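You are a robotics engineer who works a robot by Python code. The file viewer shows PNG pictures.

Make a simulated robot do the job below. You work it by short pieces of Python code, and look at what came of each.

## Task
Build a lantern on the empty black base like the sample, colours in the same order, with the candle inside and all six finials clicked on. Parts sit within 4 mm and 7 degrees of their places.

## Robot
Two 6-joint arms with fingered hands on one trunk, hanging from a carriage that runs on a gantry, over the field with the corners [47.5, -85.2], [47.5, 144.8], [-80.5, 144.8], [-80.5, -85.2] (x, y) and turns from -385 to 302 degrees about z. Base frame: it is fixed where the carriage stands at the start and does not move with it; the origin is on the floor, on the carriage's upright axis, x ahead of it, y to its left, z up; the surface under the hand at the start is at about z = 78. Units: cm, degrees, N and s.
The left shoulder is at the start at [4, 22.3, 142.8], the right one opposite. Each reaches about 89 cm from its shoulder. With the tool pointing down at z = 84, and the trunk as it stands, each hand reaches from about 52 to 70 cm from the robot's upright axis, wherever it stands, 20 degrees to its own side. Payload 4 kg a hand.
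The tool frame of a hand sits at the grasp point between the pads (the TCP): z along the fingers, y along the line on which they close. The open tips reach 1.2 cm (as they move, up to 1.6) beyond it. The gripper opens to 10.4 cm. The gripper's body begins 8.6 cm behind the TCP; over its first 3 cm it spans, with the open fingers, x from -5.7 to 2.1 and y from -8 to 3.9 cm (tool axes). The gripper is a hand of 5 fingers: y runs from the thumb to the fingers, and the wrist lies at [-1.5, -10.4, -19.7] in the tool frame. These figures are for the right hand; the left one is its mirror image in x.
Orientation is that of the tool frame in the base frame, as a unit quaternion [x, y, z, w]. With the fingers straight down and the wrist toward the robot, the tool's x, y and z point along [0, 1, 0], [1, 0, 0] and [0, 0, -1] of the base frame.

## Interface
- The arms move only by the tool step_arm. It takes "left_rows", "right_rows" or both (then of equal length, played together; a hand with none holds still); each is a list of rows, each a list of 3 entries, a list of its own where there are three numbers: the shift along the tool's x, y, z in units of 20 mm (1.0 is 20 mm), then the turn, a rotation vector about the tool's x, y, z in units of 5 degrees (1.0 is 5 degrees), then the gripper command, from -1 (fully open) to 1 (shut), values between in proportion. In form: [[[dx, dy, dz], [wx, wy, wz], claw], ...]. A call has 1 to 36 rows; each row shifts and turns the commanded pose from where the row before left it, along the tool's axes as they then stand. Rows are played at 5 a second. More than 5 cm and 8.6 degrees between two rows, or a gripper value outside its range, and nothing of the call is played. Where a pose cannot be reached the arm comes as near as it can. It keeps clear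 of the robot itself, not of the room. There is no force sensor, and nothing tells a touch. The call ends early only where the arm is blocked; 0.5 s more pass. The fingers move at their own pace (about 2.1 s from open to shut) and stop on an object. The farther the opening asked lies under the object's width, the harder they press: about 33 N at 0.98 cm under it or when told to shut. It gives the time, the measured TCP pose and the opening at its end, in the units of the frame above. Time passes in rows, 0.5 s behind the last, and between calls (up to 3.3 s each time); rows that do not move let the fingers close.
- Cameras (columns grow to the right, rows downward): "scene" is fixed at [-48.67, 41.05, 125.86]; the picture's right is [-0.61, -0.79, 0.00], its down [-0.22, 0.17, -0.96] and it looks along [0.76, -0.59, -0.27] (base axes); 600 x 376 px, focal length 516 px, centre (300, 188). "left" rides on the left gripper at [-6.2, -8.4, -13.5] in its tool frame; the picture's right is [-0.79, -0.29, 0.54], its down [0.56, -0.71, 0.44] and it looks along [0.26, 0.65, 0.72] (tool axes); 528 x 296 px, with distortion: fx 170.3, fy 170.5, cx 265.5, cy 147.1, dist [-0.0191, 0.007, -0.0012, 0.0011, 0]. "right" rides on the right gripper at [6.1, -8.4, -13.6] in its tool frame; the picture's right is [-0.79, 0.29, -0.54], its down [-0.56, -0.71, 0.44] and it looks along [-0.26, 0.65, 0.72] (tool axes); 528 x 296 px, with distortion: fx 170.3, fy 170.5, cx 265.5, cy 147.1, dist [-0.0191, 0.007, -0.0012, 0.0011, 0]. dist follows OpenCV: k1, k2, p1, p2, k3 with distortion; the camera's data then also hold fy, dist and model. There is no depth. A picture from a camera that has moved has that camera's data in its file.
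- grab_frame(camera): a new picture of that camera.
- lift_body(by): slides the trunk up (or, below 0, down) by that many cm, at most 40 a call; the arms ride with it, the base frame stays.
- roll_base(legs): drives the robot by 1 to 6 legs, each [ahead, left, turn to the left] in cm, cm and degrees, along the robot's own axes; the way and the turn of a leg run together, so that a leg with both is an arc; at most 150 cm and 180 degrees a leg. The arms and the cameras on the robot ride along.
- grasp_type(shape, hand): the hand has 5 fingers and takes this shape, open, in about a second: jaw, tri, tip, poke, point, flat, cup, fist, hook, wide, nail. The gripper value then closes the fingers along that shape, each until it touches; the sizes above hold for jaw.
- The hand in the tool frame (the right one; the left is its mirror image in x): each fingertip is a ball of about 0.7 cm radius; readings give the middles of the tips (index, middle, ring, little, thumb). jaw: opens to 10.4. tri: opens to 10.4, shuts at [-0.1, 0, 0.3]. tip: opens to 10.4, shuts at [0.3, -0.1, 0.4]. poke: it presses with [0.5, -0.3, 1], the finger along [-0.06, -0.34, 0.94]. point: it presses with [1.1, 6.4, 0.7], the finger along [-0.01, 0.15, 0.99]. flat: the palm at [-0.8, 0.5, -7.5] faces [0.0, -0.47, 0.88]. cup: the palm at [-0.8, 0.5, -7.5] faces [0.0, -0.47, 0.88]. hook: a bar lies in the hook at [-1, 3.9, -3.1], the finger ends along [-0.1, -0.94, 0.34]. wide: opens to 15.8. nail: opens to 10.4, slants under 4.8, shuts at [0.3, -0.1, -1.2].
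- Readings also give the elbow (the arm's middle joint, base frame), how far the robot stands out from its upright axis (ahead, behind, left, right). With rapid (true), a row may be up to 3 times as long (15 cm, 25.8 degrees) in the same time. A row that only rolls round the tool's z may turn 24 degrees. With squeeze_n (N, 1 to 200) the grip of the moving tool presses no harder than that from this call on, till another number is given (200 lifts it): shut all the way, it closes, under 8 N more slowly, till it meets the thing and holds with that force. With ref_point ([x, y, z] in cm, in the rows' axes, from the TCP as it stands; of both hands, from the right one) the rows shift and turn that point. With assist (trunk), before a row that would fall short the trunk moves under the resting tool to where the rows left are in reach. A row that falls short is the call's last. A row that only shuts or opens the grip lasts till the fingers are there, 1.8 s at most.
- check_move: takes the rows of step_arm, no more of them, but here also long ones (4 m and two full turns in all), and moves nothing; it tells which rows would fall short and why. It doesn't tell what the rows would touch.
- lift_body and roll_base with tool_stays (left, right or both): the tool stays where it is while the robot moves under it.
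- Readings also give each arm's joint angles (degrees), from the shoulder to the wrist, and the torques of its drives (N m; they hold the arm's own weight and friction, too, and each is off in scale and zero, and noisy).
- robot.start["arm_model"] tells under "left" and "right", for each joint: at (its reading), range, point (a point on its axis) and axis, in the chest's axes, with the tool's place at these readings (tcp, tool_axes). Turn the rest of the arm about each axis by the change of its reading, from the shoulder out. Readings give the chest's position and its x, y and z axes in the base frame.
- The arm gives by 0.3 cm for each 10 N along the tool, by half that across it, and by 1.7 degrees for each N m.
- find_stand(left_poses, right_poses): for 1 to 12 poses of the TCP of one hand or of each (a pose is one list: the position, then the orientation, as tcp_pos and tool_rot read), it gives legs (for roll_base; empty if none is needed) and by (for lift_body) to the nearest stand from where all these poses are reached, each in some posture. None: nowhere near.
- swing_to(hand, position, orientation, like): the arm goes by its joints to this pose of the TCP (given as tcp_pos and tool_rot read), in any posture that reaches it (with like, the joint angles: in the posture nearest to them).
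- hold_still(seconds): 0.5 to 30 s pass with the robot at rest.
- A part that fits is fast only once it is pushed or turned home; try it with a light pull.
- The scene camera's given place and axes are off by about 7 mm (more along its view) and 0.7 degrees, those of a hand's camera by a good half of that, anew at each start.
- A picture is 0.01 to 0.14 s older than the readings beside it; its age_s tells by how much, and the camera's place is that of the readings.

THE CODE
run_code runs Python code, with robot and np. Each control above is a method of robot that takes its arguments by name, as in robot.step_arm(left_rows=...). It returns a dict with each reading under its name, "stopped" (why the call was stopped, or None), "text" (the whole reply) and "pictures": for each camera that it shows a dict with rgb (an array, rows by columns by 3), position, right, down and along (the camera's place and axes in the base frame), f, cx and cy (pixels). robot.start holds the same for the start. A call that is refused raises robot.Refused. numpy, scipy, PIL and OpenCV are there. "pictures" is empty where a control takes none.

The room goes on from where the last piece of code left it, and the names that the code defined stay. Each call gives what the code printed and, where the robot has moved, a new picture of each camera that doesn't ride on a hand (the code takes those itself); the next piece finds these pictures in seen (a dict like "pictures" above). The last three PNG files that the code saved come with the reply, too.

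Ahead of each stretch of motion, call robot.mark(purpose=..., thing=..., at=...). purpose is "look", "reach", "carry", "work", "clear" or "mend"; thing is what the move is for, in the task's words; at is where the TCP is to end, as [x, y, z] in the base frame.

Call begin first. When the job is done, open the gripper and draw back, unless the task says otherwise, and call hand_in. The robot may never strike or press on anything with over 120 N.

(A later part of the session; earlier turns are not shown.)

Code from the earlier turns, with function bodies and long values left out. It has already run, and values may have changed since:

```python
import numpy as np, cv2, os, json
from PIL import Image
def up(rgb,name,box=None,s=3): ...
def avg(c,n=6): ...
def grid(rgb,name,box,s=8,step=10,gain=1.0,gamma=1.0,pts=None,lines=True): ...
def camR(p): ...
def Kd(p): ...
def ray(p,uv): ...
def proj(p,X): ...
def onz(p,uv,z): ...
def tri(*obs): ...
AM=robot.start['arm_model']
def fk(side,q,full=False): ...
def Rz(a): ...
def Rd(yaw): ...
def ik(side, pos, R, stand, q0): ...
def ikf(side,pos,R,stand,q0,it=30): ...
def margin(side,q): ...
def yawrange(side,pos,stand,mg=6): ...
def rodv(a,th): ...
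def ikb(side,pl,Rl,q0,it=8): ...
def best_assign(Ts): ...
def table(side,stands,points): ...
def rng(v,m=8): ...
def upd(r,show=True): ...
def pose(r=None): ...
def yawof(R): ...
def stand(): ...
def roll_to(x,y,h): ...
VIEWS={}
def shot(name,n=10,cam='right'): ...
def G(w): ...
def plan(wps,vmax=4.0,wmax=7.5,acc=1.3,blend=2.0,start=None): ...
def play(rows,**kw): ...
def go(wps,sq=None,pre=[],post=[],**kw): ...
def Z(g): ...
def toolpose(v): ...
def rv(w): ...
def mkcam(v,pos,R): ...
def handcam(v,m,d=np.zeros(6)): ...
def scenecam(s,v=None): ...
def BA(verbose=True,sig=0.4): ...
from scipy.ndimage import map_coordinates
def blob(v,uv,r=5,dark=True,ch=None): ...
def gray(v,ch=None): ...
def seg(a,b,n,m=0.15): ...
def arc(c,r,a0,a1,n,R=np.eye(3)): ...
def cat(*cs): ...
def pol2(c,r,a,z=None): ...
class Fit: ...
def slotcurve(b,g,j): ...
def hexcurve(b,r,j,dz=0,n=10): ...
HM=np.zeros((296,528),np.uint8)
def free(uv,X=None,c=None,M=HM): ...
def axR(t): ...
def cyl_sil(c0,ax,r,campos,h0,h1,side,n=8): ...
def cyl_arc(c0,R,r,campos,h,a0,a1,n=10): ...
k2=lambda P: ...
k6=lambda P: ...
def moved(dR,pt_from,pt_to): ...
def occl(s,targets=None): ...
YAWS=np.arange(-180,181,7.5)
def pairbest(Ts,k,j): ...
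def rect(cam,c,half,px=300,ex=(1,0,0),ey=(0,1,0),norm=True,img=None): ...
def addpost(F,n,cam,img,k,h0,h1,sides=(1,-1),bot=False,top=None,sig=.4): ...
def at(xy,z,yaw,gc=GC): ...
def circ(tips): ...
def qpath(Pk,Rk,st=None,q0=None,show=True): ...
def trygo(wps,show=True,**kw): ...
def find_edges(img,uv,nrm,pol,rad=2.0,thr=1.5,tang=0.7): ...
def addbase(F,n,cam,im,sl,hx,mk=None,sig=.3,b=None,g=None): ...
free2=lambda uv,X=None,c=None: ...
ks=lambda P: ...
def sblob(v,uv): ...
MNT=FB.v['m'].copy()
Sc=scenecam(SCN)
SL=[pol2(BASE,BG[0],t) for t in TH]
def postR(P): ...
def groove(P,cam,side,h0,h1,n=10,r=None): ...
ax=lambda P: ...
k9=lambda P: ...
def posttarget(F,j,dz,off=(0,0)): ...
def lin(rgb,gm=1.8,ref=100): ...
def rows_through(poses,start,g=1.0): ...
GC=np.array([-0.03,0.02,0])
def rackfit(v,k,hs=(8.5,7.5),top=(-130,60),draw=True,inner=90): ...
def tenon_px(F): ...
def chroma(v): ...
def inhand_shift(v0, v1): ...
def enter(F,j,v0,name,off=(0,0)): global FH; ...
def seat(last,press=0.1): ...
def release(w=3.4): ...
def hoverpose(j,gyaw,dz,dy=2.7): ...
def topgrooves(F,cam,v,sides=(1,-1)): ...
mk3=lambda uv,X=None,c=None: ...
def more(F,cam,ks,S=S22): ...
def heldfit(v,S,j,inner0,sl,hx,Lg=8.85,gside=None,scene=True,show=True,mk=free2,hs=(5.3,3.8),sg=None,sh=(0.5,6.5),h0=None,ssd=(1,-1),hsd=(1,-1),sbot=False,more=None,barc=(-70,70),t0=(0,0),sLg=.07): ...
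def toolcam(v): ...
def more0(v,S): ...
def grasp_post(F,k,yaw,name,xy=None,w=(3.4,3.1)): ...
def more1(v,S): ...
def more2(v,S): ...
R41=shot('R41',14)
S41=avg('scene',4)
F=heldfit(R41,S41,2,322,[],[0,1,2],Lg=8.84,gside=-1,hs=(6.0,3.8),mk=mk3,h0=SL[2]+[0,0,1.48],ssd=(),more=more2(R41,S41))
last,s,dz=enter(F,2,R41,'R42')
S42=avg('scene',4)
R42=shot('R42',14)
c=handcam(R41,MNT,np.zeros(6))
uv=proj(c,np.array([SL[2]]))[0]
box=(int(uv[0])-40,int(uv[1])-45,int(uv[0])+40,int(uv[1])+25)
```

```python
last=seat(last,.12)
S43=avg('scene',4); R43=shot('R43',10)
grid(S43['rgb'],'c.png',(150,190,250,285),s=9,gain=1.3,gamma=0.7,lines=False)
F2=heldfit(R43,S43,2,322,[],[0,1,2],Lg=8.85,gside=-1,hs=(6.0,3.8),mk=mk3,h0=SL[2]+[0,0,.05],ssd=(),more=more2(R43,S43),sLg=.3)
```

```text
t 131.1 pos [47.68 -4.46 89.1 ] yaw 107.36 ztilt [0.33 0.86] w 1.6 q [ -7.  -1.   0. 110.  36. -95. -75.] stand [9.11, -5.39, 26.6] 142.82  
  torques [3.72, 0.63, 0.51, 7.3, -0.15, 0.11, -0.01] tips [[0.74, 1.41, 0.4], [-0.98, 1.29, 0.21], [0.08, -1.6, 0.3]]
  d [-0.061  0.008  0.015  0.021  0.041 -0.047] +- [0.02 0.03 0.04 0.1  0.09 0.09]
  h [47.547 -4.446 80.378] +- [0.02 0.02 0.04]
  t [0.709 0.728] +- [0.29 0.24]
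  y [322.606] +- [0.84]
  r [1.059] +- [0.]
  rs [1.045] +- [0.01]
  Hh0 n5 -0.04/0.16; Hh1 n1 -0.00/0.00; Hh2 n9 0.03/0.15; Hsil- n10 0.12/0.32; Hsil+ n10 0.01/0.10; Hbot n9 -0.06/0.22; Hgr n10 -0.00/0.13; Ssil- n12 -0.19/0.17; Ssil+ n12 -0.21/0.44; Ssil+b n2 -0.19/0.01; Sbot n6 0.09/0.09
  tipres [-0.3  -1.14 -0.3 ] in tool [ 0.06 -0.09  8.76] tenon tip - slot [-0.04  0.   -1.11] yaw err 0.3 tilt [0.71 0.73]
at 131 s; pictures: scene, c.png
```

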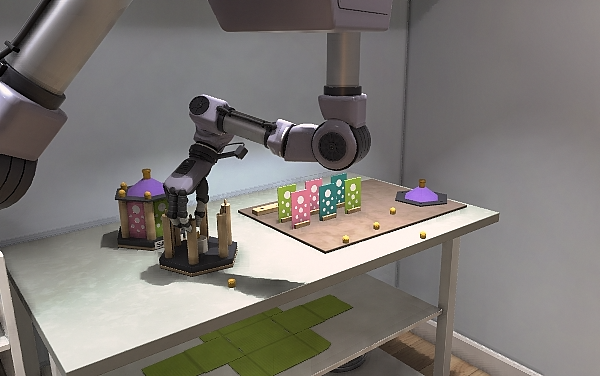

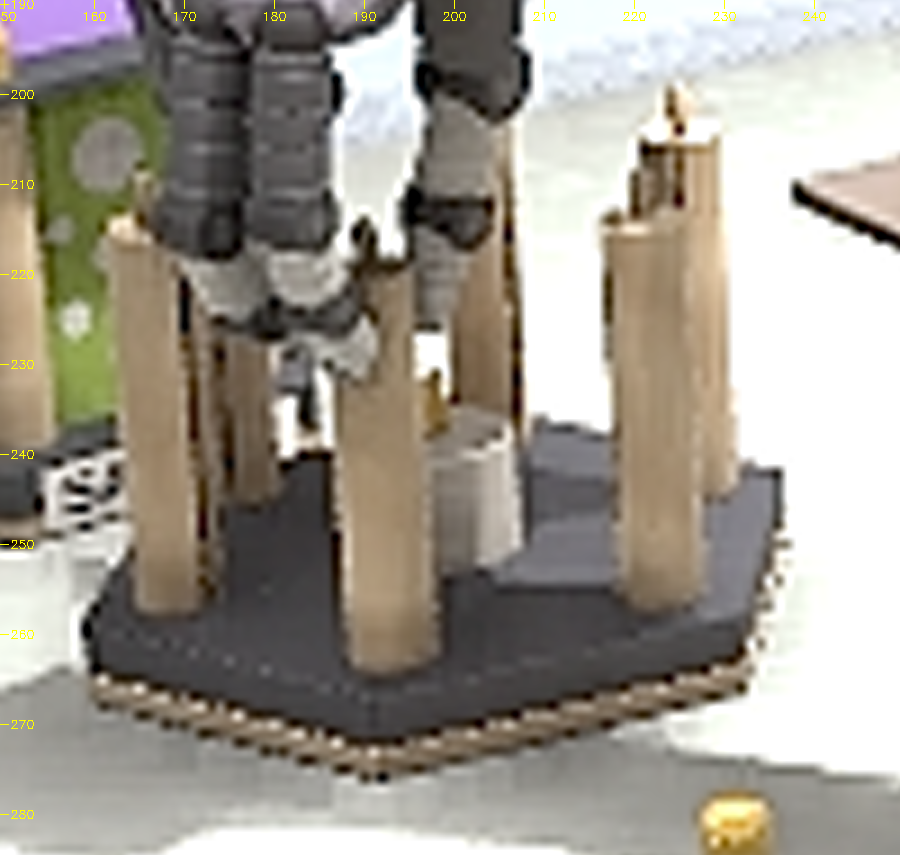

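```python
print(YAWS, GC, MNT, AM['right']['range'])
for k,v in VIEWS.items():
    try:
        p,R=toolpose(v); print(k,p.round(1),round(yawof(R)),v['w'],end=' | ')
    except Exception as e: print(k,'err',end=' | ')
```

```text
[-180.  -172.5 -165.  -157.5 -150.  -142.5 -135.  -127.5 -120.  -112.5 -105.   -97.5  -90.   -82.5  -75.   -67.5  -60.   -52.5  -45.   -37.5  -30.   -22.5
  -15.    -7.5    0.     7.5   15.    22.5   30.    37.5   45.    52.5   60.    67.5   75.    82.5   90.    97.5  105.   112.5  120.   127.5  135.   142.5
  150.   157.5  165.   172.5  180. ] [-0.03  0.02  0.  ] [ 0.2  -0.52 -0.16 -0.04  0.21 -0.06] [[-66.0, 170.0], [-23.0, 147.0], [0.0, 0.0], [2.0, 144.0], [-164.0, 164.0], [-115.0, 115.0], [-172.0, 172.0]]
R0 err | R1 [ 51.3 -91.5  98.4] 0 10.37 | R2 [ 65.7 -81.   87.4] 30 7.14 | R3 [ 64.8 -80.9  81.8] 30 2.99 | R4 [ 56.3 -79.8  99.1] 45 2.97 | R5 [52.9 -6.3 99.2] 76 2.97 | R6 [53.  -8.7 84.8] 75 2.97 | R7 [53.  -8.7 82.1] 75 3.01 | R8 [ 69.6 -42.7  93.6] 30 4.15 | R9 [ 69.4 -42.6  89.1] 30 1.26 | R10 [ 51.9 -15.5  92. ] 23 0.99 | R11 [ 51.8 -14.9  90.5] 28 1.02 | R12 [ 51.9 -15.   89.9] 30 1.01 | R13 [ 51.8 -14.9  89. ] 30 0.95 | R14 [ 69.4 -37.3  93. ] 37 3.56 | R15 [ 69.7 -37.2  89.2] 37 1.37 | R16 [ 46.9 -11.4  91.2] -30 1.11 | R17 [ 46.6 -11.3  90.6] -27 1.08 | R18 [ 46.7 -11.3  89.9] -25 1.08 | R19 [ 46.7 -11.3  89.1] -25 1.09 | R20 [ 69.6 -48.2  93. ] -45 3.47 | R21 [ 69.7 -48.4  89.3] -45 1.23 | R22 [ 58.6 -12.8  90.9] 10 1.38 | R23 [ 58.7 -12.9  90.6] 10 1.38 | R24 [ 58.7 -12.8  89.9] 9 1.15 | R25 [ 58.7 -12.8  89.9] 9 1.15 | R26 [ 69.4 -64.7  93.3] -60 3.47 | R27 [ 69.5 -64.6  89.2] -60 1.35 | R28 [59.8 -6.  90.9] 55 1.32 | R29 [59.4 -6.  90.7] 51 1.32 | R30 [59.6 -6.  89.9] 49 1.13 | R32 [ 69.5 -59.3  92.8] -75 3.1 | R33 [ 69.6 -59.4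  89.2] -75 1.51 | R34 [53.6 -1.8 90.7] 99 1.43 | R35 [54.1 -2.  90.7] 98 1.43 | R36 [53.9 -1.9 89.8] 97 1.43 | R38 [ 69.6 -54.   93. ] -121 3.27 | R39 [ 69.7 -53.8  89.2] -121 1.72 | R40 [47.5 -4.1 90.9] 111 1.54 | R41 [47.5 -4.6 90.8] 107 1.6 | R42 [47.5 -4.5 89.9] 107 1.59 | R43 [47.6 -4.5 89.1] 107 1.6 |
at 131 s; pictures: none, as the robot has not moved
```

```python
def big(v,name,s=2.6,gain=1.2,gamma=.8): grid(v['rgb'],name,(0,0,528,296),s=s,step=40,gain=gain,gamma=gamma,lines=False)
big(VIEWS['R8'],'a.png');big(VIEWS['R20'],'b.png');big(VIEWS['R32'],'c.png')
```

```text
at 131 s; pictures: a.png, b.png, c.png
```

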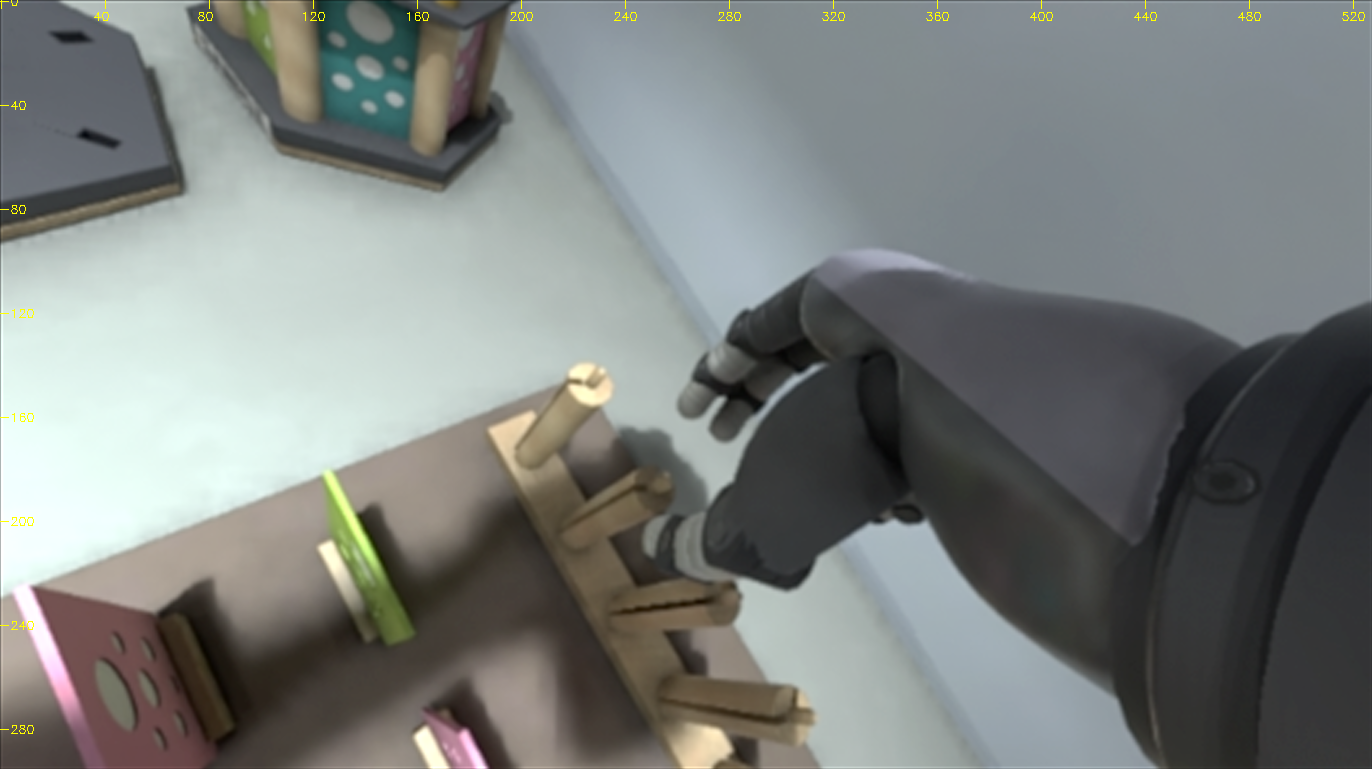

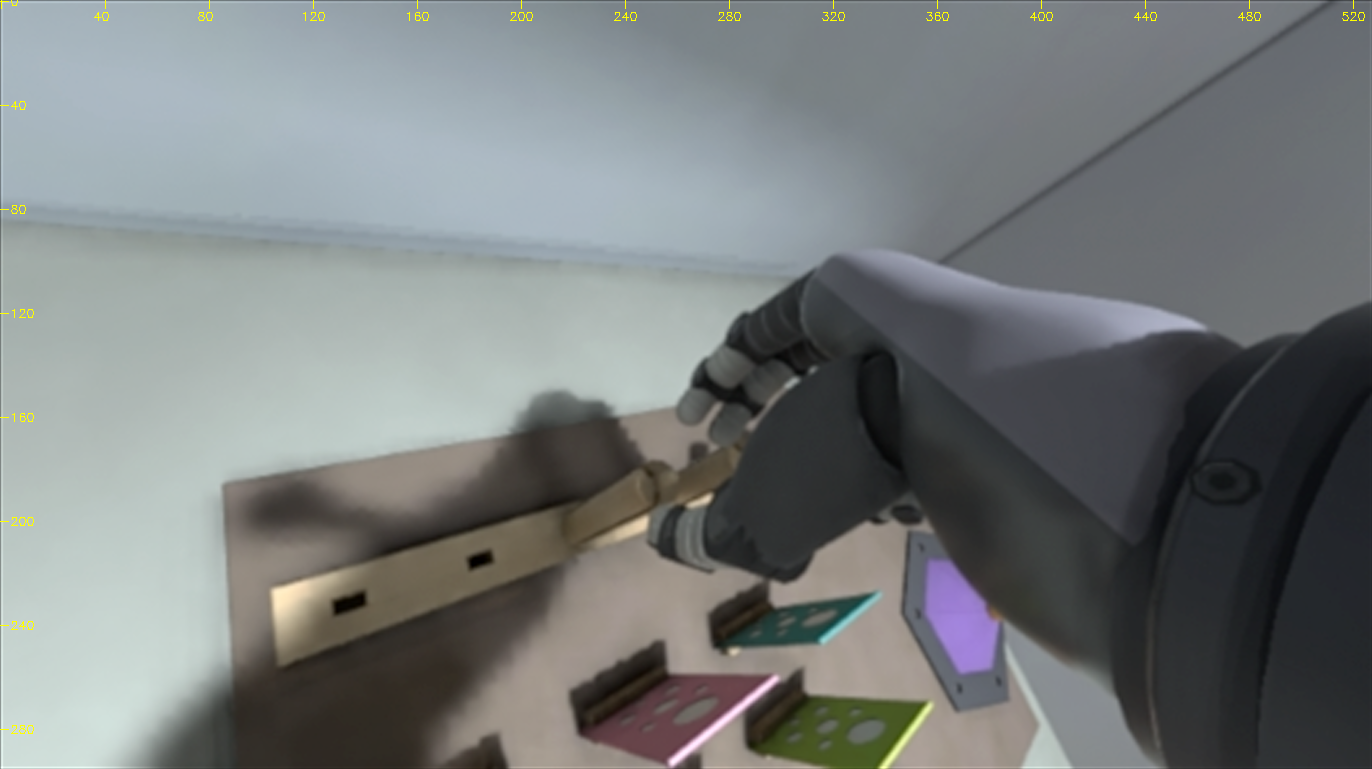

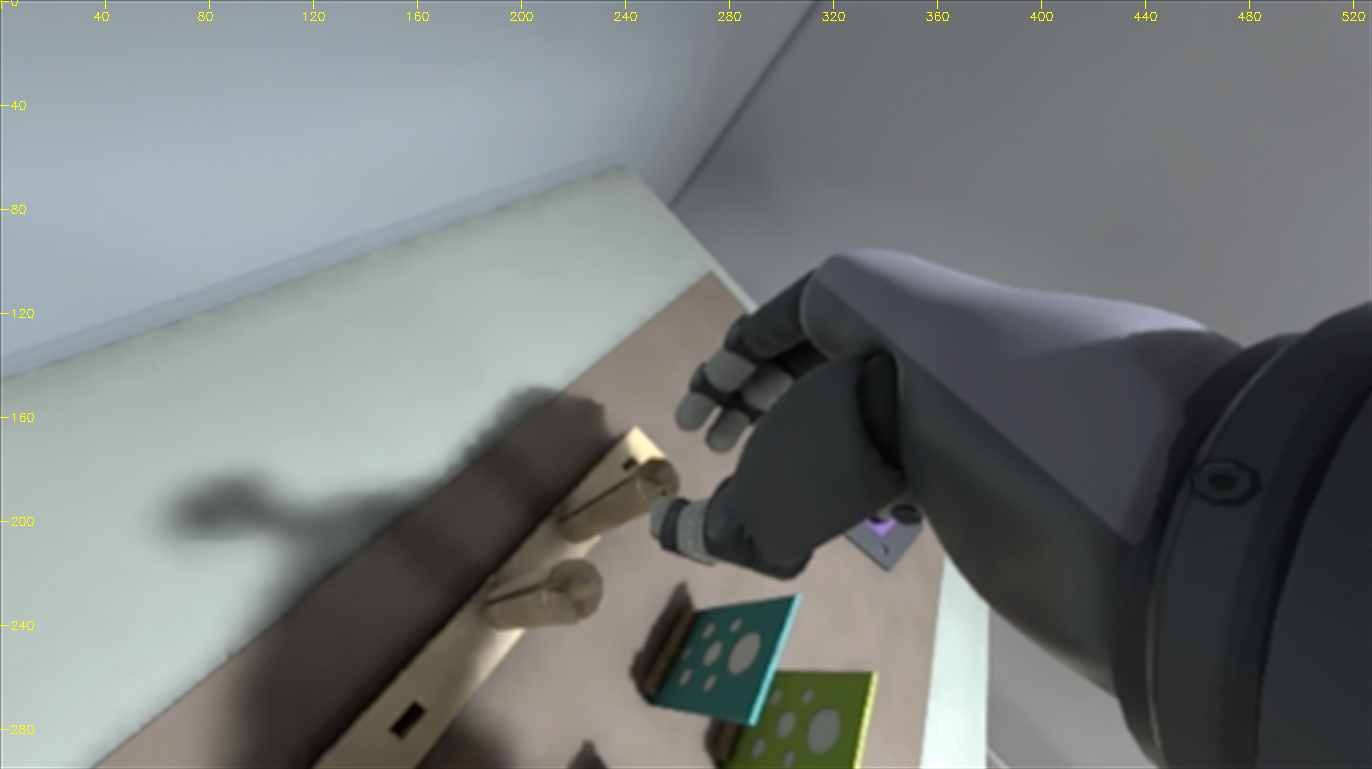

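```python
big(VIEWS['R38'],'a.png');big(VIEWS['R14'],'b.png');big(VIEWS['R4'],'c.png')
```

```text
at 131 s; pictures: a.png, b.png, c.png
```

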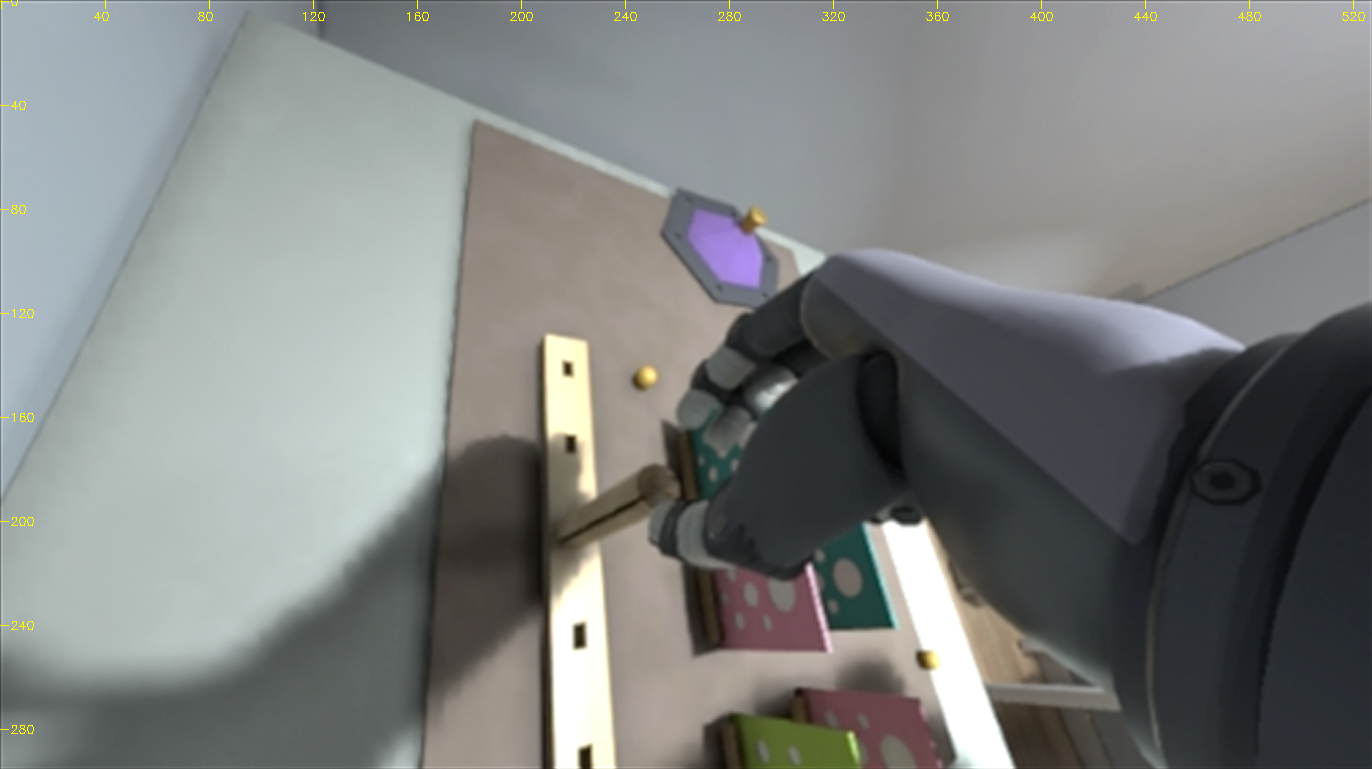

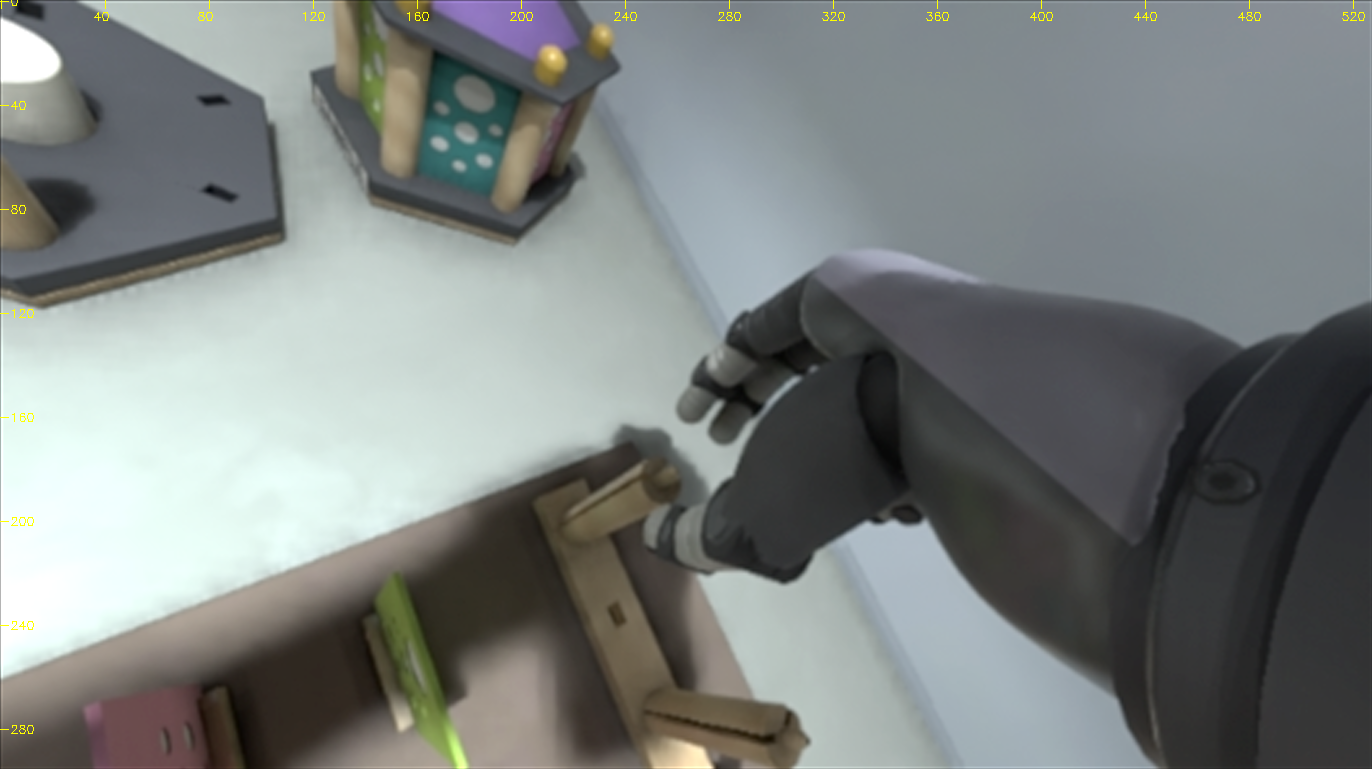

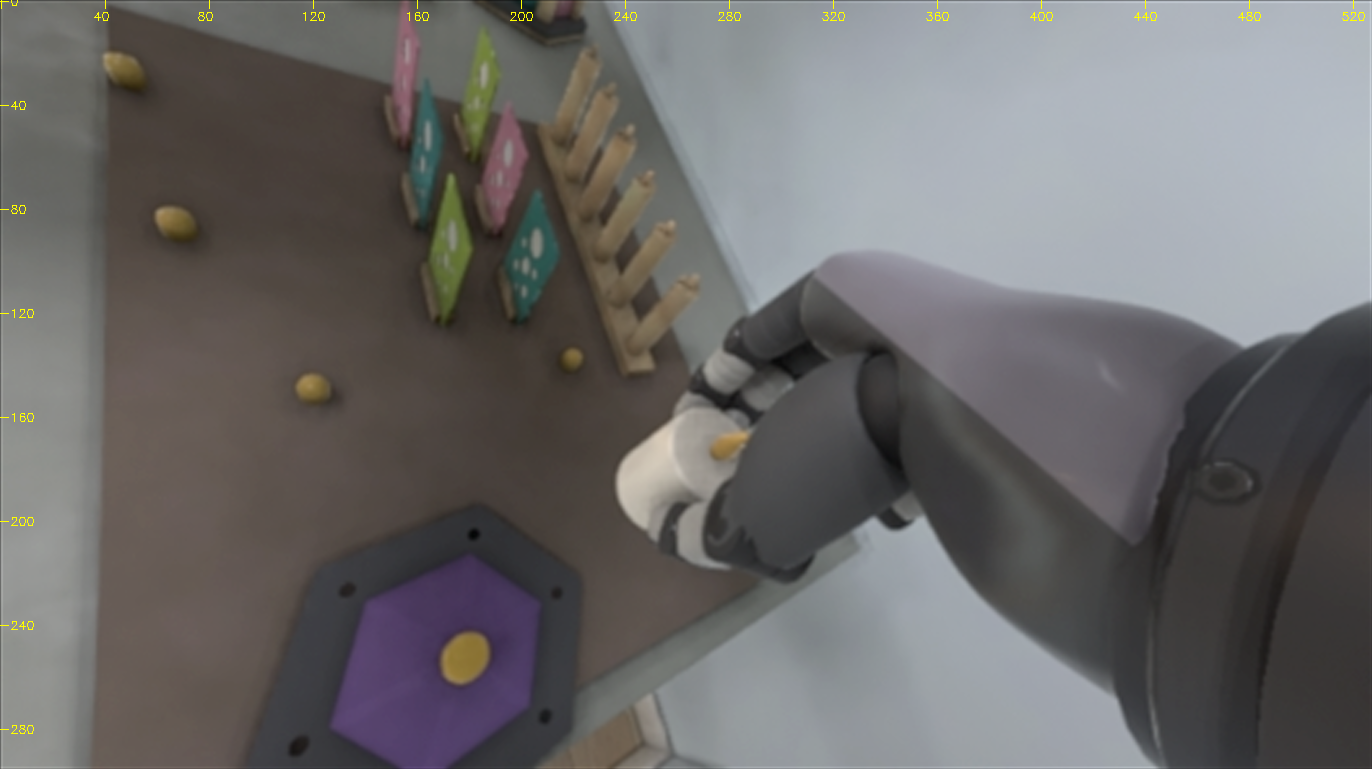

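```python
PN={'p0':(53.8,-39.2,'pink'),'t0':(53.8,-48.7,'teal'),'g0':(53.8,-58.2,'green'),'g1':(59.7,-39.2,'green'),'p1':(59.7,-48.7,'pink'),'t1':(59.7,-58.2,'teal')}
def boxpts(c,R,W,H,T):
    # panel frame: x normal, y width, z up; c = bottom centre
    return np.array([[sx*T/2,sy*W/2,z] for z in (0,H) for sx,sy in ((-1,-1),(-1,1),(1,1),(1,-1))])@R.T+c
BE=[(0,1),(1,2),(2,3),(3,0),(4,5),(5,6),(6,7),(7,4),(0,4),(1,5),(2,6),(3,7)]
def wire(c,name,box,s,segs,gain=1.2,gamma=.8,rgb=None,col=(255,0,0)):
    grid(c['rgb'] if rgb is None else rgb,name,box,s,gain=gain,gamma=gamma,lines=False);im=np.array(Image.open(name))
    for a,b in segs:
        X=np.linspace(a,b,12)
        if ((X-c['position'])@c['along']).min()<1: continue
        uv=proj(c,X);q=((uv-box[:2]+.5)*s-.5)
        if abs(q).max()<2e4:
            for p_ in q: cv2.circle(im,(int(p_[0]*16),int(p_[1]*16)),16,col,-1,cv2.LINE_AA,4)
    Image.fromarray(im).save(name)
def psegs(W=6.25,H=10,T=.3):
    o=[]
    for k,(x,y,_) in PN.items():
        B=boxpts(np.array([x,y,78.7]),np.eye(3),W,H,T);o+=[(B[i],B[j]) for i,j in BE]
    return o
wire(handcam(VIEWS['R8'],MNT),'a.png',(0,180,200,296),7,psegs())
wire(handcam(VIEWS['R20'],MNT),'b.png',(200,210,380,296),7,psegs())
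wire(handcam(VIEWS['R32'],MNT),'c.png',(220,210,360,296),9,psegs())
```

```text
at 131 s; pictures: a.png, b.png, c.png
```

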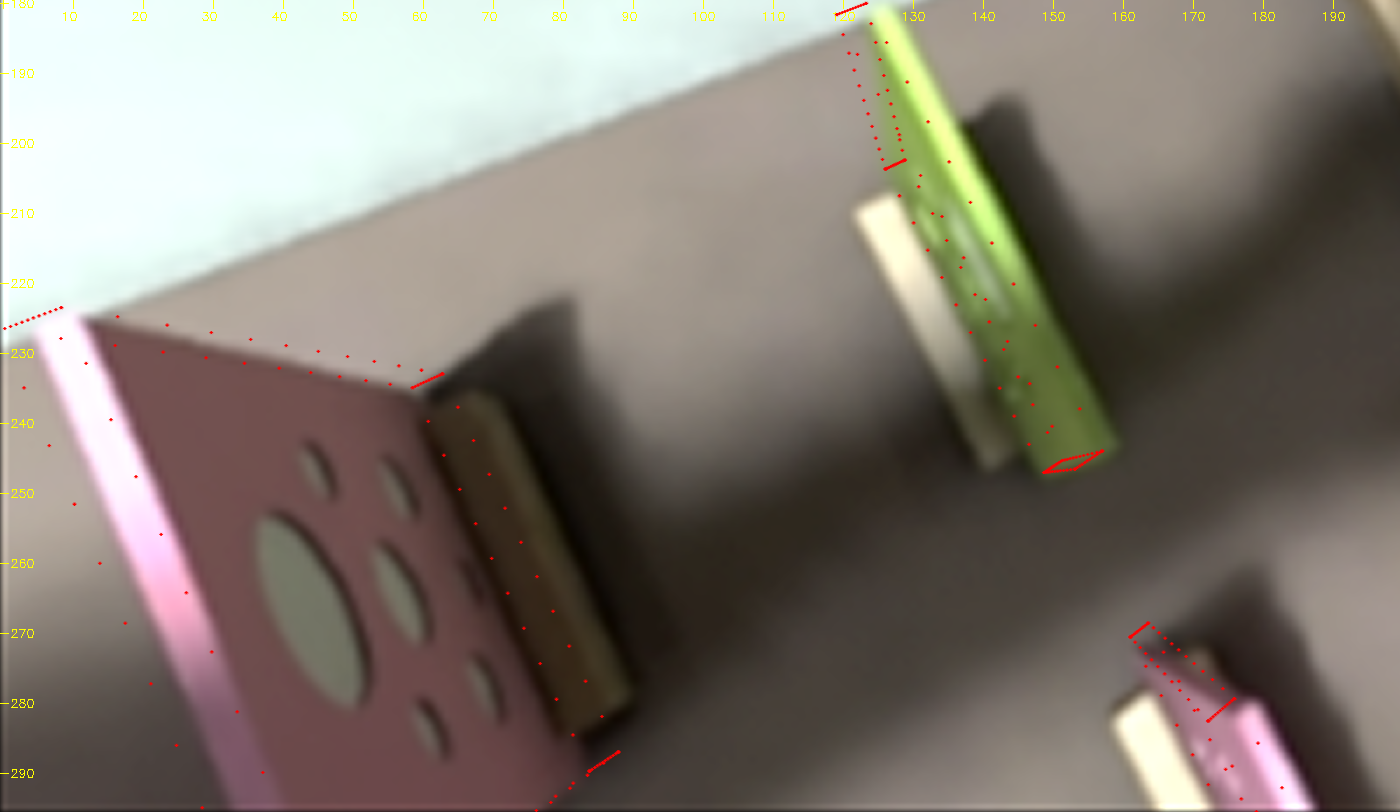

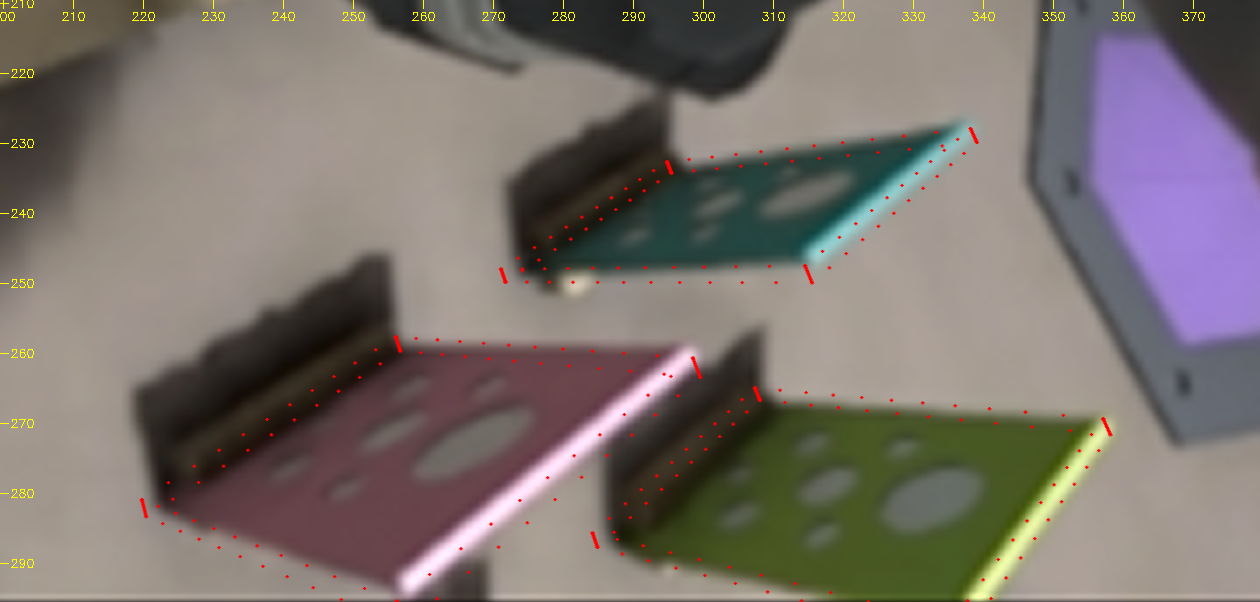

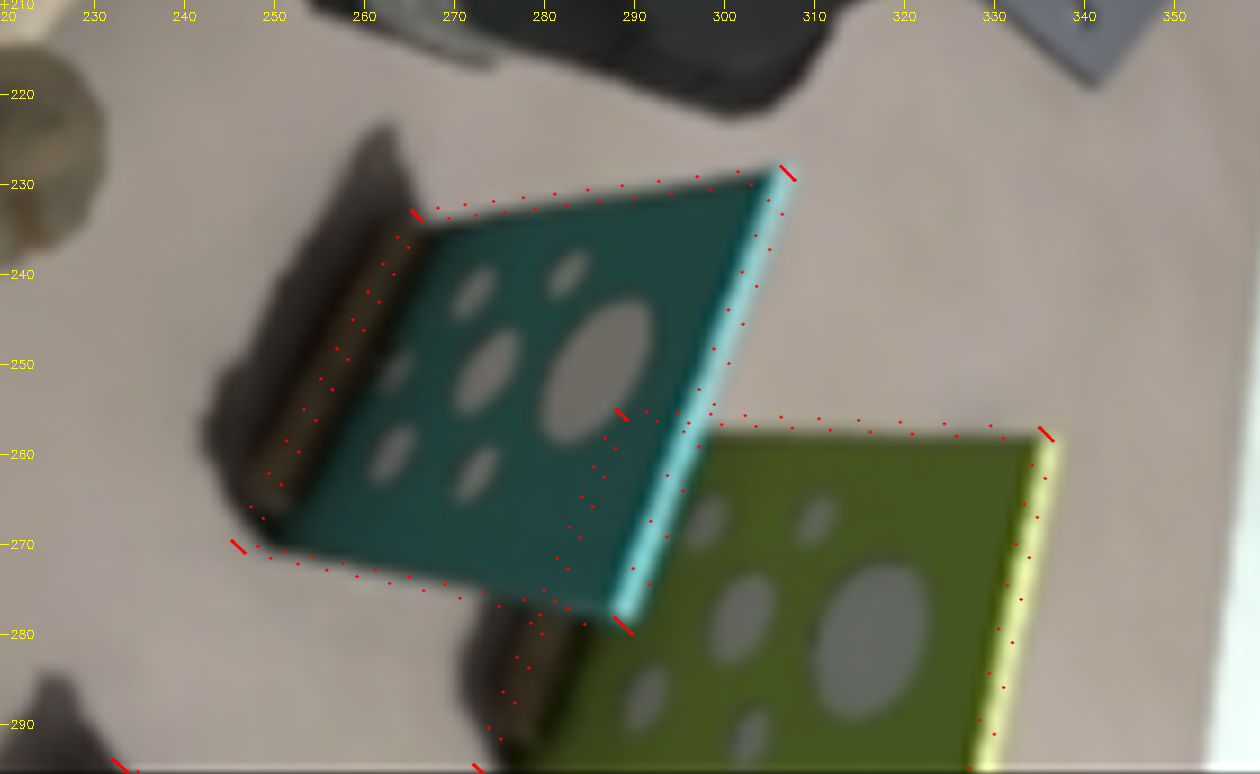

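```python
FN={ # face normals adjacent to each edge (panel frame)
 (0,1):[(-1,0,0),(0,0,-1)],(1,2):[(0,1,0),(0,0,-1)],(2,3):[(1,0,0),(0,0,-1)],(3,0):[(0,-1,0),(0,0,-1)],
 (4,5):[(-1,0,0),(0,0,1)],(5,6):[(0,1,0),(0,0,1)],(6,7):[(1,0,0),(0,0,1)],(7,4):[(0,-1,0),(0,0,1)],
 (0,4):[(-1,0,0),(0,-1,0)],(1,5):[(-1,0,0),(0,1,0)],(2,6):[(1,0,0),(0,1,0)],(3,7):[(1,0,0),(0,-1,0)]}
def hitbox(o,X,c,R,half):
    # does the ray o->X pass the box (centre c) before X
    a=R.T@(o-c);d=(X-o)@R;d=np.where(abs(d)<1e-9,1e-9,d)
    t1=(-half-a)/d;t2=(half-a)/d;lo=np.minimum(t1,t2).max(1);hi=np.maximum(t1,t2).min(1)
    return (lo<hi)&(lo<0.995)&(hi>0)
def pR(q): return Rz(q[3])@rv((0,q[2],0))
def panel_edges(F,nm,cam,img,pose_,dims,others=(),mask=None,zmin=1.8,n=10,thr=3,sig=.35,edges=None,inner=True):
    c=cam(F.v);p,R=pose_(F.v);W,H,T=dims(F.v);B=boxpts(p,R,W,H,T);o=c['position']
    for (i,j) in edges or [(4,5),(6,7),(0,4),(1,5),(2,6),(3,7)]:
        vis=[(R@np.array(f,float))@(o-(B[i]+B[j])/2)>0 for f in FN[(i,j)]]
        if not any(vis): continue
        t=np.linspace(.08,.92,n) if i>=4 or j<4 else np.linspace(zmin/H,.93,n)
        X=B[i]+t[:,None]*(B[j]-B[i])
        if ((X-o)@c['along']).min()<3: continue
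        uv=proj(c,X);ok=(uv[:,0]>4)&(uv[:,0]<c['rgb'].shape[1]-4)&(uv[:,1]>4)&(uv[:,1]<c['rgb'].shape[0]-4)
        # width of the thin face in the picture
        uv2=proj(c,X+R[:,0]*T);tg=proj(c,X+.05*(B[j]-B[i]))-uv;tg/=np.linalg.norm(tg,axis=1)[:,None];wd=np.abs((uv2-uv)[:,0]*tg[:,1]-(uv2-uv)[:,1]*tg[:,0])
        if all(vis): ok&=(wd>2.2)&inner
        for (cc,RR,hh) in others: ok&=~hitbox(o,X,cc,RR,hh)
        if mask is not None: ok&=mask(uv)
        if ok.sum()<2: continue
        def cv(P,i=i,j=j,t=t[ok]):
            B=boxpts(*pose_(P),*dims(P));return B[i]+t[:,None]*(B[j]-B[i]),np.tile((B[j]-B[i])/np.linalg.norm(B[j]-B[i]),(len(t),1))
        F.edge('%s%d%d%s'%(nm,i,j,'i' if all(vis) else ''),cam,cv,img,thr=thr,sig=sig,rad=None if not all(vis) else 1.0)
VV=['R2','R4','R8','R14','R20','R26','R32','R38']
par={k:((x+.1,y,0,0),(1,1,2,2)) for k,(x,y,_) in PN.items()};par['D']=((6.15,10,.28),(.3,.3,.1))
for k in VV: par['d'+k]=(np.zeros(6),[.08,.08,.08,.12,.12,.12])
FP=Fit(par)
def build(FP):
  FP.E=[]
  for k in VV:
    v=VIEWS[k];v['T0']=toolpose(v);cam=lambda P,v=v,k=k:handcam(v,MNT,P['d'+k]);L=lin(v['rgb'],1.5)
    for n in PN:
        oth=[(np.array([*FP.v[m][:2],83.7]),pR(FP.v[m]),np.array([.4,3.35,5.25])) for m in PN if m!=n]
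        panel_edges(FP,k+n+'_',cam,L,lambda P,n=n:(np.array([*P[n][:2],78.7]),pR(P[n])),lambda P:P['D'],oth,mask=lambda uv:free(uv,M=cv2.dilate(HM,np.ones((5,5),np.uint8))),n=7)
build(FP);FP.run((3.5,2),show=False);build(FP);FP.run((1.5,1.2))
FP.draw(VIEWS['R8'],'a.png',(0,170,200,296),7,sel='R8');FP.draw(VIEWS['R4'],'b.png',(130,0,240,140),7,sel='R4');FP.draw(VIEWS['R32'],'c.png',(220,210,360,296),9,sel='R32')
```

```text
p0 [ 53.644 -39.236   1.36   -0.338] +- [0.05 0.05 0.2  0.21]
  t0 [ 54.55  -48.922  -3.786  -3.187] +- [0.12 0.05 0.68 0.56]
  g0 [ 53.678 -57.975   1.248   0.265] +- [0.05 0.05 0.21 0.25]
  g1 [ 59.547 -39.246   2.338  -0.399] +- [0.05 0.04 0.16 0.18]
  p1 [ 59.496 -48.887   1.634   0.211] +- [0.05 0.04 0.18 0.23]
  t1 [ 59.561 -58.088   2.082  -0.095] +- [0.05 0.05 0.17 0.2 ]
  D [ 6.232 10.04   0.116] +- [0.03 0.06 0.02]
  dR2 [ 0.027 -0.059 -0.004  0.002  0.079 -0.09 ] +- [0.05 0.07 0.08 0.12 0.11 0.1 ]
  dR4 [ 0.068 -0.003 -0.037 -0.093 -0.053 -0.042] +- [0.05 0.06 0.06 0.09 0.1  0.07]
  dR8 [-0.003  0.036 -0.085  0.038 -0.121  0.088] +- [0.04 0.04 0.06 0.11 0.1  0.1 ]
  dR14 [ 0.006 -0.002 -0.021 -0.008  0.001 -0.   ] +- [0.04 0.05 0.07 0.1  0.11 0.1 ]
  dR20 [-0.063  0.011  0.081 -0.056  0.034 -0.05 ] +- [0.04 0.05 0.06 0.11 0.1  0.09]
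  dR26 [-0.024  0.031  0.001  0.041  0.032 -0.01 ] +- [0.07 0.06 0.08 0.11 0.12 0.12]
  dR32 [-0.015  0.089  0.036  0.064 -0.031  0.031] +- [0.05 0.05 0.06 0.11 0.11 0.11]
  dR38 [ 0.007 -0.103  0.026 -0.027  0.021 -0.021] +- [0.07 0.05 0.06 0.1  0.11 0.11]
  R2g0_04 n4 -0.13/0.30; R2t1_15 n3 0.25/0.15; R2t1_37 n7 -0.17/0.49; R4p0_67 n5 0.17/0.45; R4p0_15 n6 -0.07/0.10; R4p0_37 n7 0.08/0.47; R4t0_67 n7 -0.07/0.41; R4t0_15 n2 -0.17/0.13; R4t0_37 n2 0.40/0.47; R4g0_67 n7 -0.03/0.20; R4g0_15 n7 0.05/0.11; R4g0_37 n7 0.08/0.41; R4g1_67 n7 -0.19/0.37; R4g1_15 n6 0.08/0.19; R4g1_37 n6 0.23/0.44; R4p1_67 n7 0.54/0.43; R4p1_15 n7 -0.18/0.09; R4p1_37 n7 0.11/0.35; R4t1_67 n7 -0.14/0.21; R4t1_15 n7 0.02/0.09; R4t1_37 n7 -0.09/0.35; R8p0_45 n5 0.02/0.07; R8p0_26 n7 -0.03/0.22; R8g1_67 n7 0.10/0.05; R8g1_04 n7 0.01/0.06; R8g1_15 n6 0.01/0.10; R8p1_26 n7 -0.10/0.09; R14p0_26 n4 0.01/0.08; R14g1_67 n7 0.03/0.09; R14g1_04 n5 -0.04/0.21; R14g1_15 n7 0.02/0.09; R20g0_45 n5 0.01/0.07; R20g0_15 n2 0.27/0.35; R20g0_37 n7 -0.02/0.12; R20p1_45 n7 0.15/0.20; R20p1_15 n6 -0.00/0.14; R20p1_37 n6 0.08/0.10; R20t1_45 n7 -0.28/0.11; R20t1_15 n6 -0.09/0.15; R20t1_37 n5 -0.15/0.12; R26t1_37 n7 0.02/0.13; R32g0_45 n5 0.07/0.06; R32g0_37 n5 -0.01/0.12; R32t1_45 n6 -0.10/0.08; R32t1_15 n7 0.16/0.23; R32t1_37 n4 -0.29/0.08; R38p0_45 n3 0.03/0.69; R38p0_04 n7 0.04/0.21; R38t0_45 n3 -0.26/0.13; R38t0_26 n3 0.00/0.10; R38g1_04 n7 0.06/0.18; R38p1_45 n2 0.10/0.03; R38p1_26 n7 -0.15/0.23
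at 131 s; pictures: a.png, b.png, c.png
```

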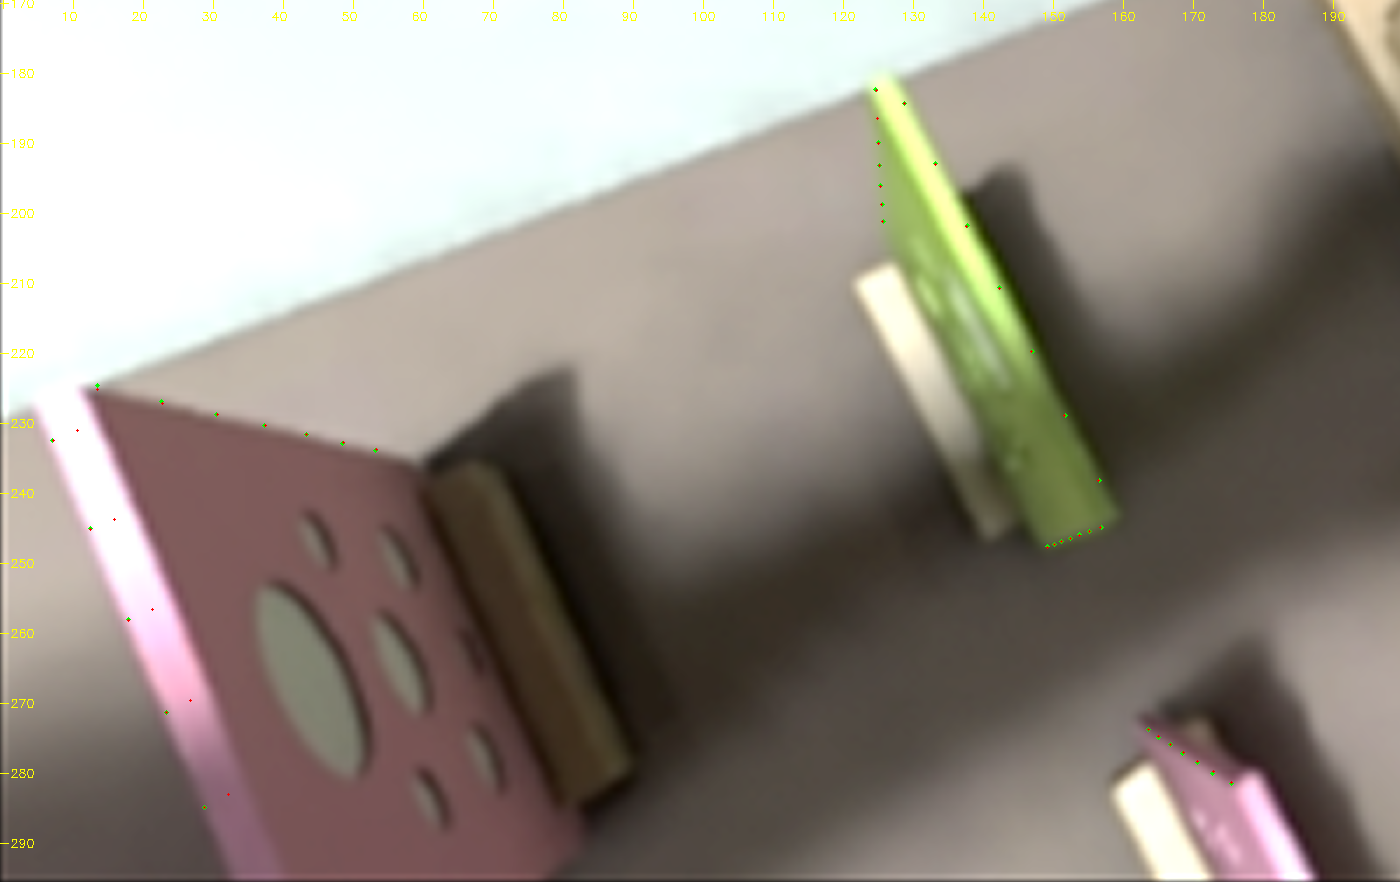

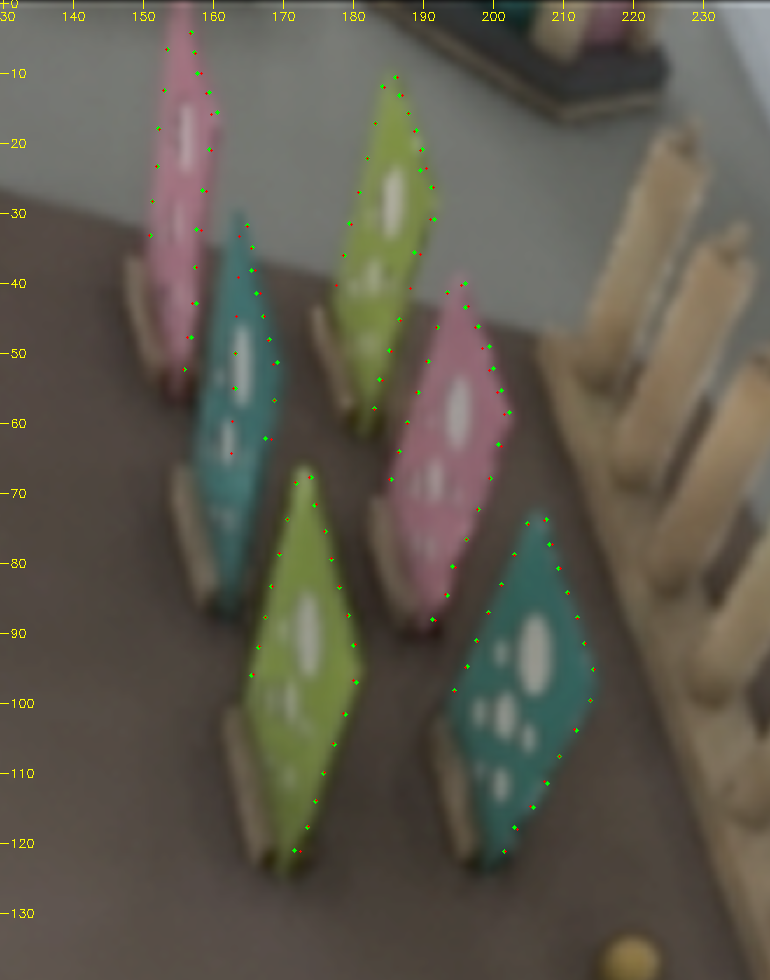

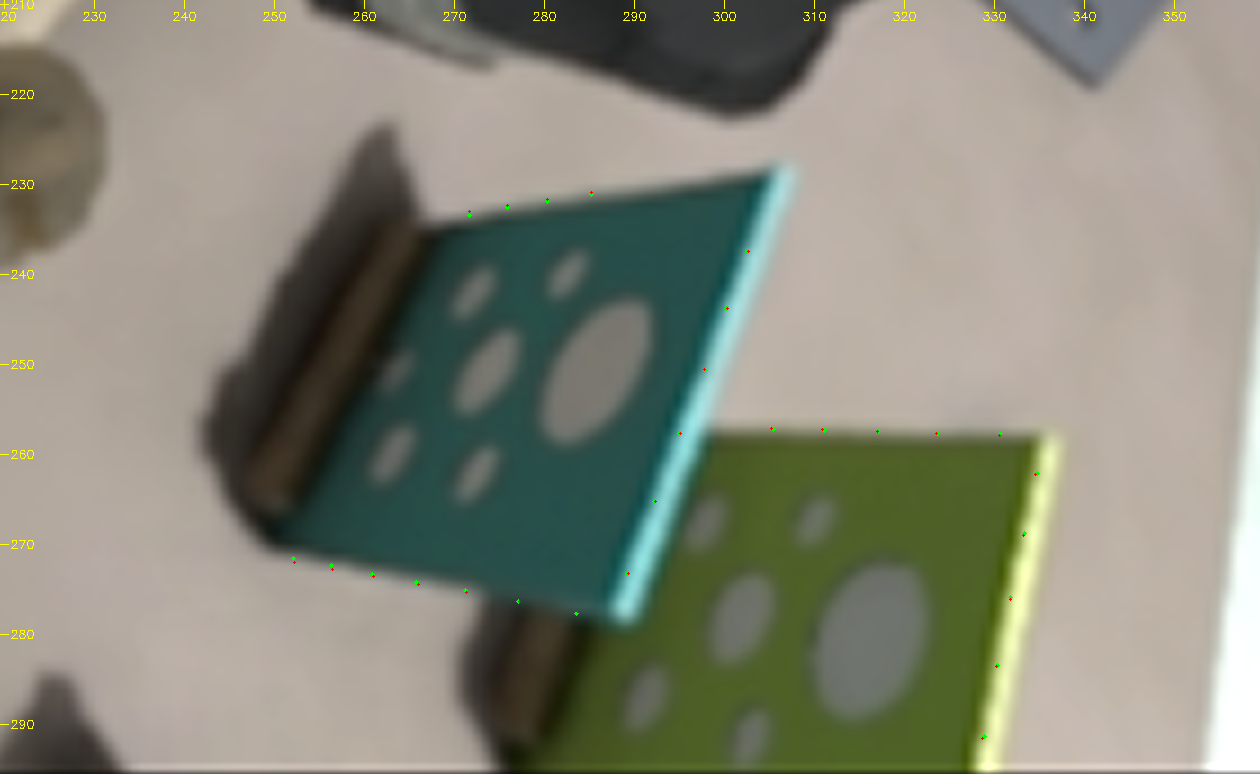

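```python
import matplotlib; matplotlib.use('Agg'); import matplotlib.pyplot as plt
fig,ax=plt.subplots(2,3,figsize=(15,8));ax=ax.ravel()
for a,(k,x0,ys) in zip(ax,[('R8',53.85,(-39.0,-38.6)),('R8',53.85,(-38.4,-38)),('R8',59.9,(-40,-38.5)),('R20',59.8,(-50,-48)),('R32',59.9,(-59,-57)),('R32',53.9,(-59.5,-58))]):
    c=handcam(VIEWS[k],MNT);xs=np.linspace(x0-.6,x0+.6,121);pr=0
    for y in np.linspace(*ys,9):
        uv=proj(c,np.c_[xs,0*xs+y,0*xs+88.7]);pr=pr+np.array([map_coordinates(c['rgb'][...,i].astype(float),[uv[:,1],uv[:,0]],order=3,mode='nearest') for i in range(3)])/9
    for i,cl in enumerate('rgb'): a.plot(xs,pr[i],cl)
    a.grid();a.set_title(k+str(uv[60].round()))
plt.tight_layout();plt.savefig('a.png')
```

```text
Traceback (most recent call last):
  File "code92", line 1, in <module>
    import matplotlib; matplotlib.use('Agg'); import matplotlib.pyplot as plt
    ^^^^^^^^^^^^^^^^^
ModuleNotFoundError: No module named 'matplotlib'
at 131 s; pictures: none, as the robot has not moved
```

```python
def plot(name,series,W=450,H=300,cols=3):
    n=len(series);im=np.full(((n+cols-1)//cols*H,cols*W,3),255,np.uint8)
    for k,(title,xs,ys) in enumerate(series):
        ox,oy=k%cols*W,k//cols*H;ys=np.atleast_2d(ys);lo,hi=ys.min(),ys.max()+1e-9
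        f=lambda x,y:np.c_[ox+15+(x-xs[0])/(xs[-1]-xs[0])*(W-30),oy+H-25-(y-lo)/(hi-lo)*(H-50)]
        st=10**np.floor(np.log10(abs(xs[-1]-xs[0])/4))
        if abs(xs[-1]-xs[0])/st>16: st*=2
        for x in np.arange(np.ceil(xs[0]/st)*st,xs[-1],st):
            q=f(np.array([x,x]),np.array([lo,hi])).astype(int);cv2.line(im,tuple(q[0]),tuple(q[1]),(210,210,210),1);cv2.putText(im,'%.3g'%(x if abs(xs[0])<10 else x%10),(q[0,0]-10,q[0,1]+15),0,.35,(0,0,0),1)
        for y,cl in zip(ys,[(255,0,0),(0,160,0),(0,0,255),(0,0,0),(200,150,0),(200,0,200)]): cv2.polylines(im,[(f(xs,y)*16).astype(np.int32)],False,cl,1,cv2.LINE_AA,4)
        cv2.putText(im,title+' %.0f..%.0f'%(lo,hi),(ox+20,oy+15),0,.45,(0,0,0),1)
    Image.fromarray(im).save(name)
ser=[]
for (k,x0,ys) in [('R8',53.85,(-39.0,-38.6)),('R8',53.85,(-38.4,-38)),('R8',59.9,(-40,-38.5)),('R20',59.8,(-50,-48)),('R32',59.9,(-59,-57)),('R32',53.9,(-59.5,-58))]:
    c=handcam(VIEWS[k],MNT);xs=np.linspace(x0-.6,x0+.6,121);pr=0
    for y in np.linspace(*ys,9):
        uv=proj(c,np.c_[xs,0*xs+y,0*xs+88.7]);pr=pr+np.array([map_coordinates(c['rgb'][...,i].astype(float),[uv[:,1],uv[:,0]],order=3,mode='nearest') for i in range(3)])/9
    ser.append((k+str(uv[60].round()),xs,pr))
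plot('a.png',ser)
```

```text
at 131 s; pictures: a.png
```

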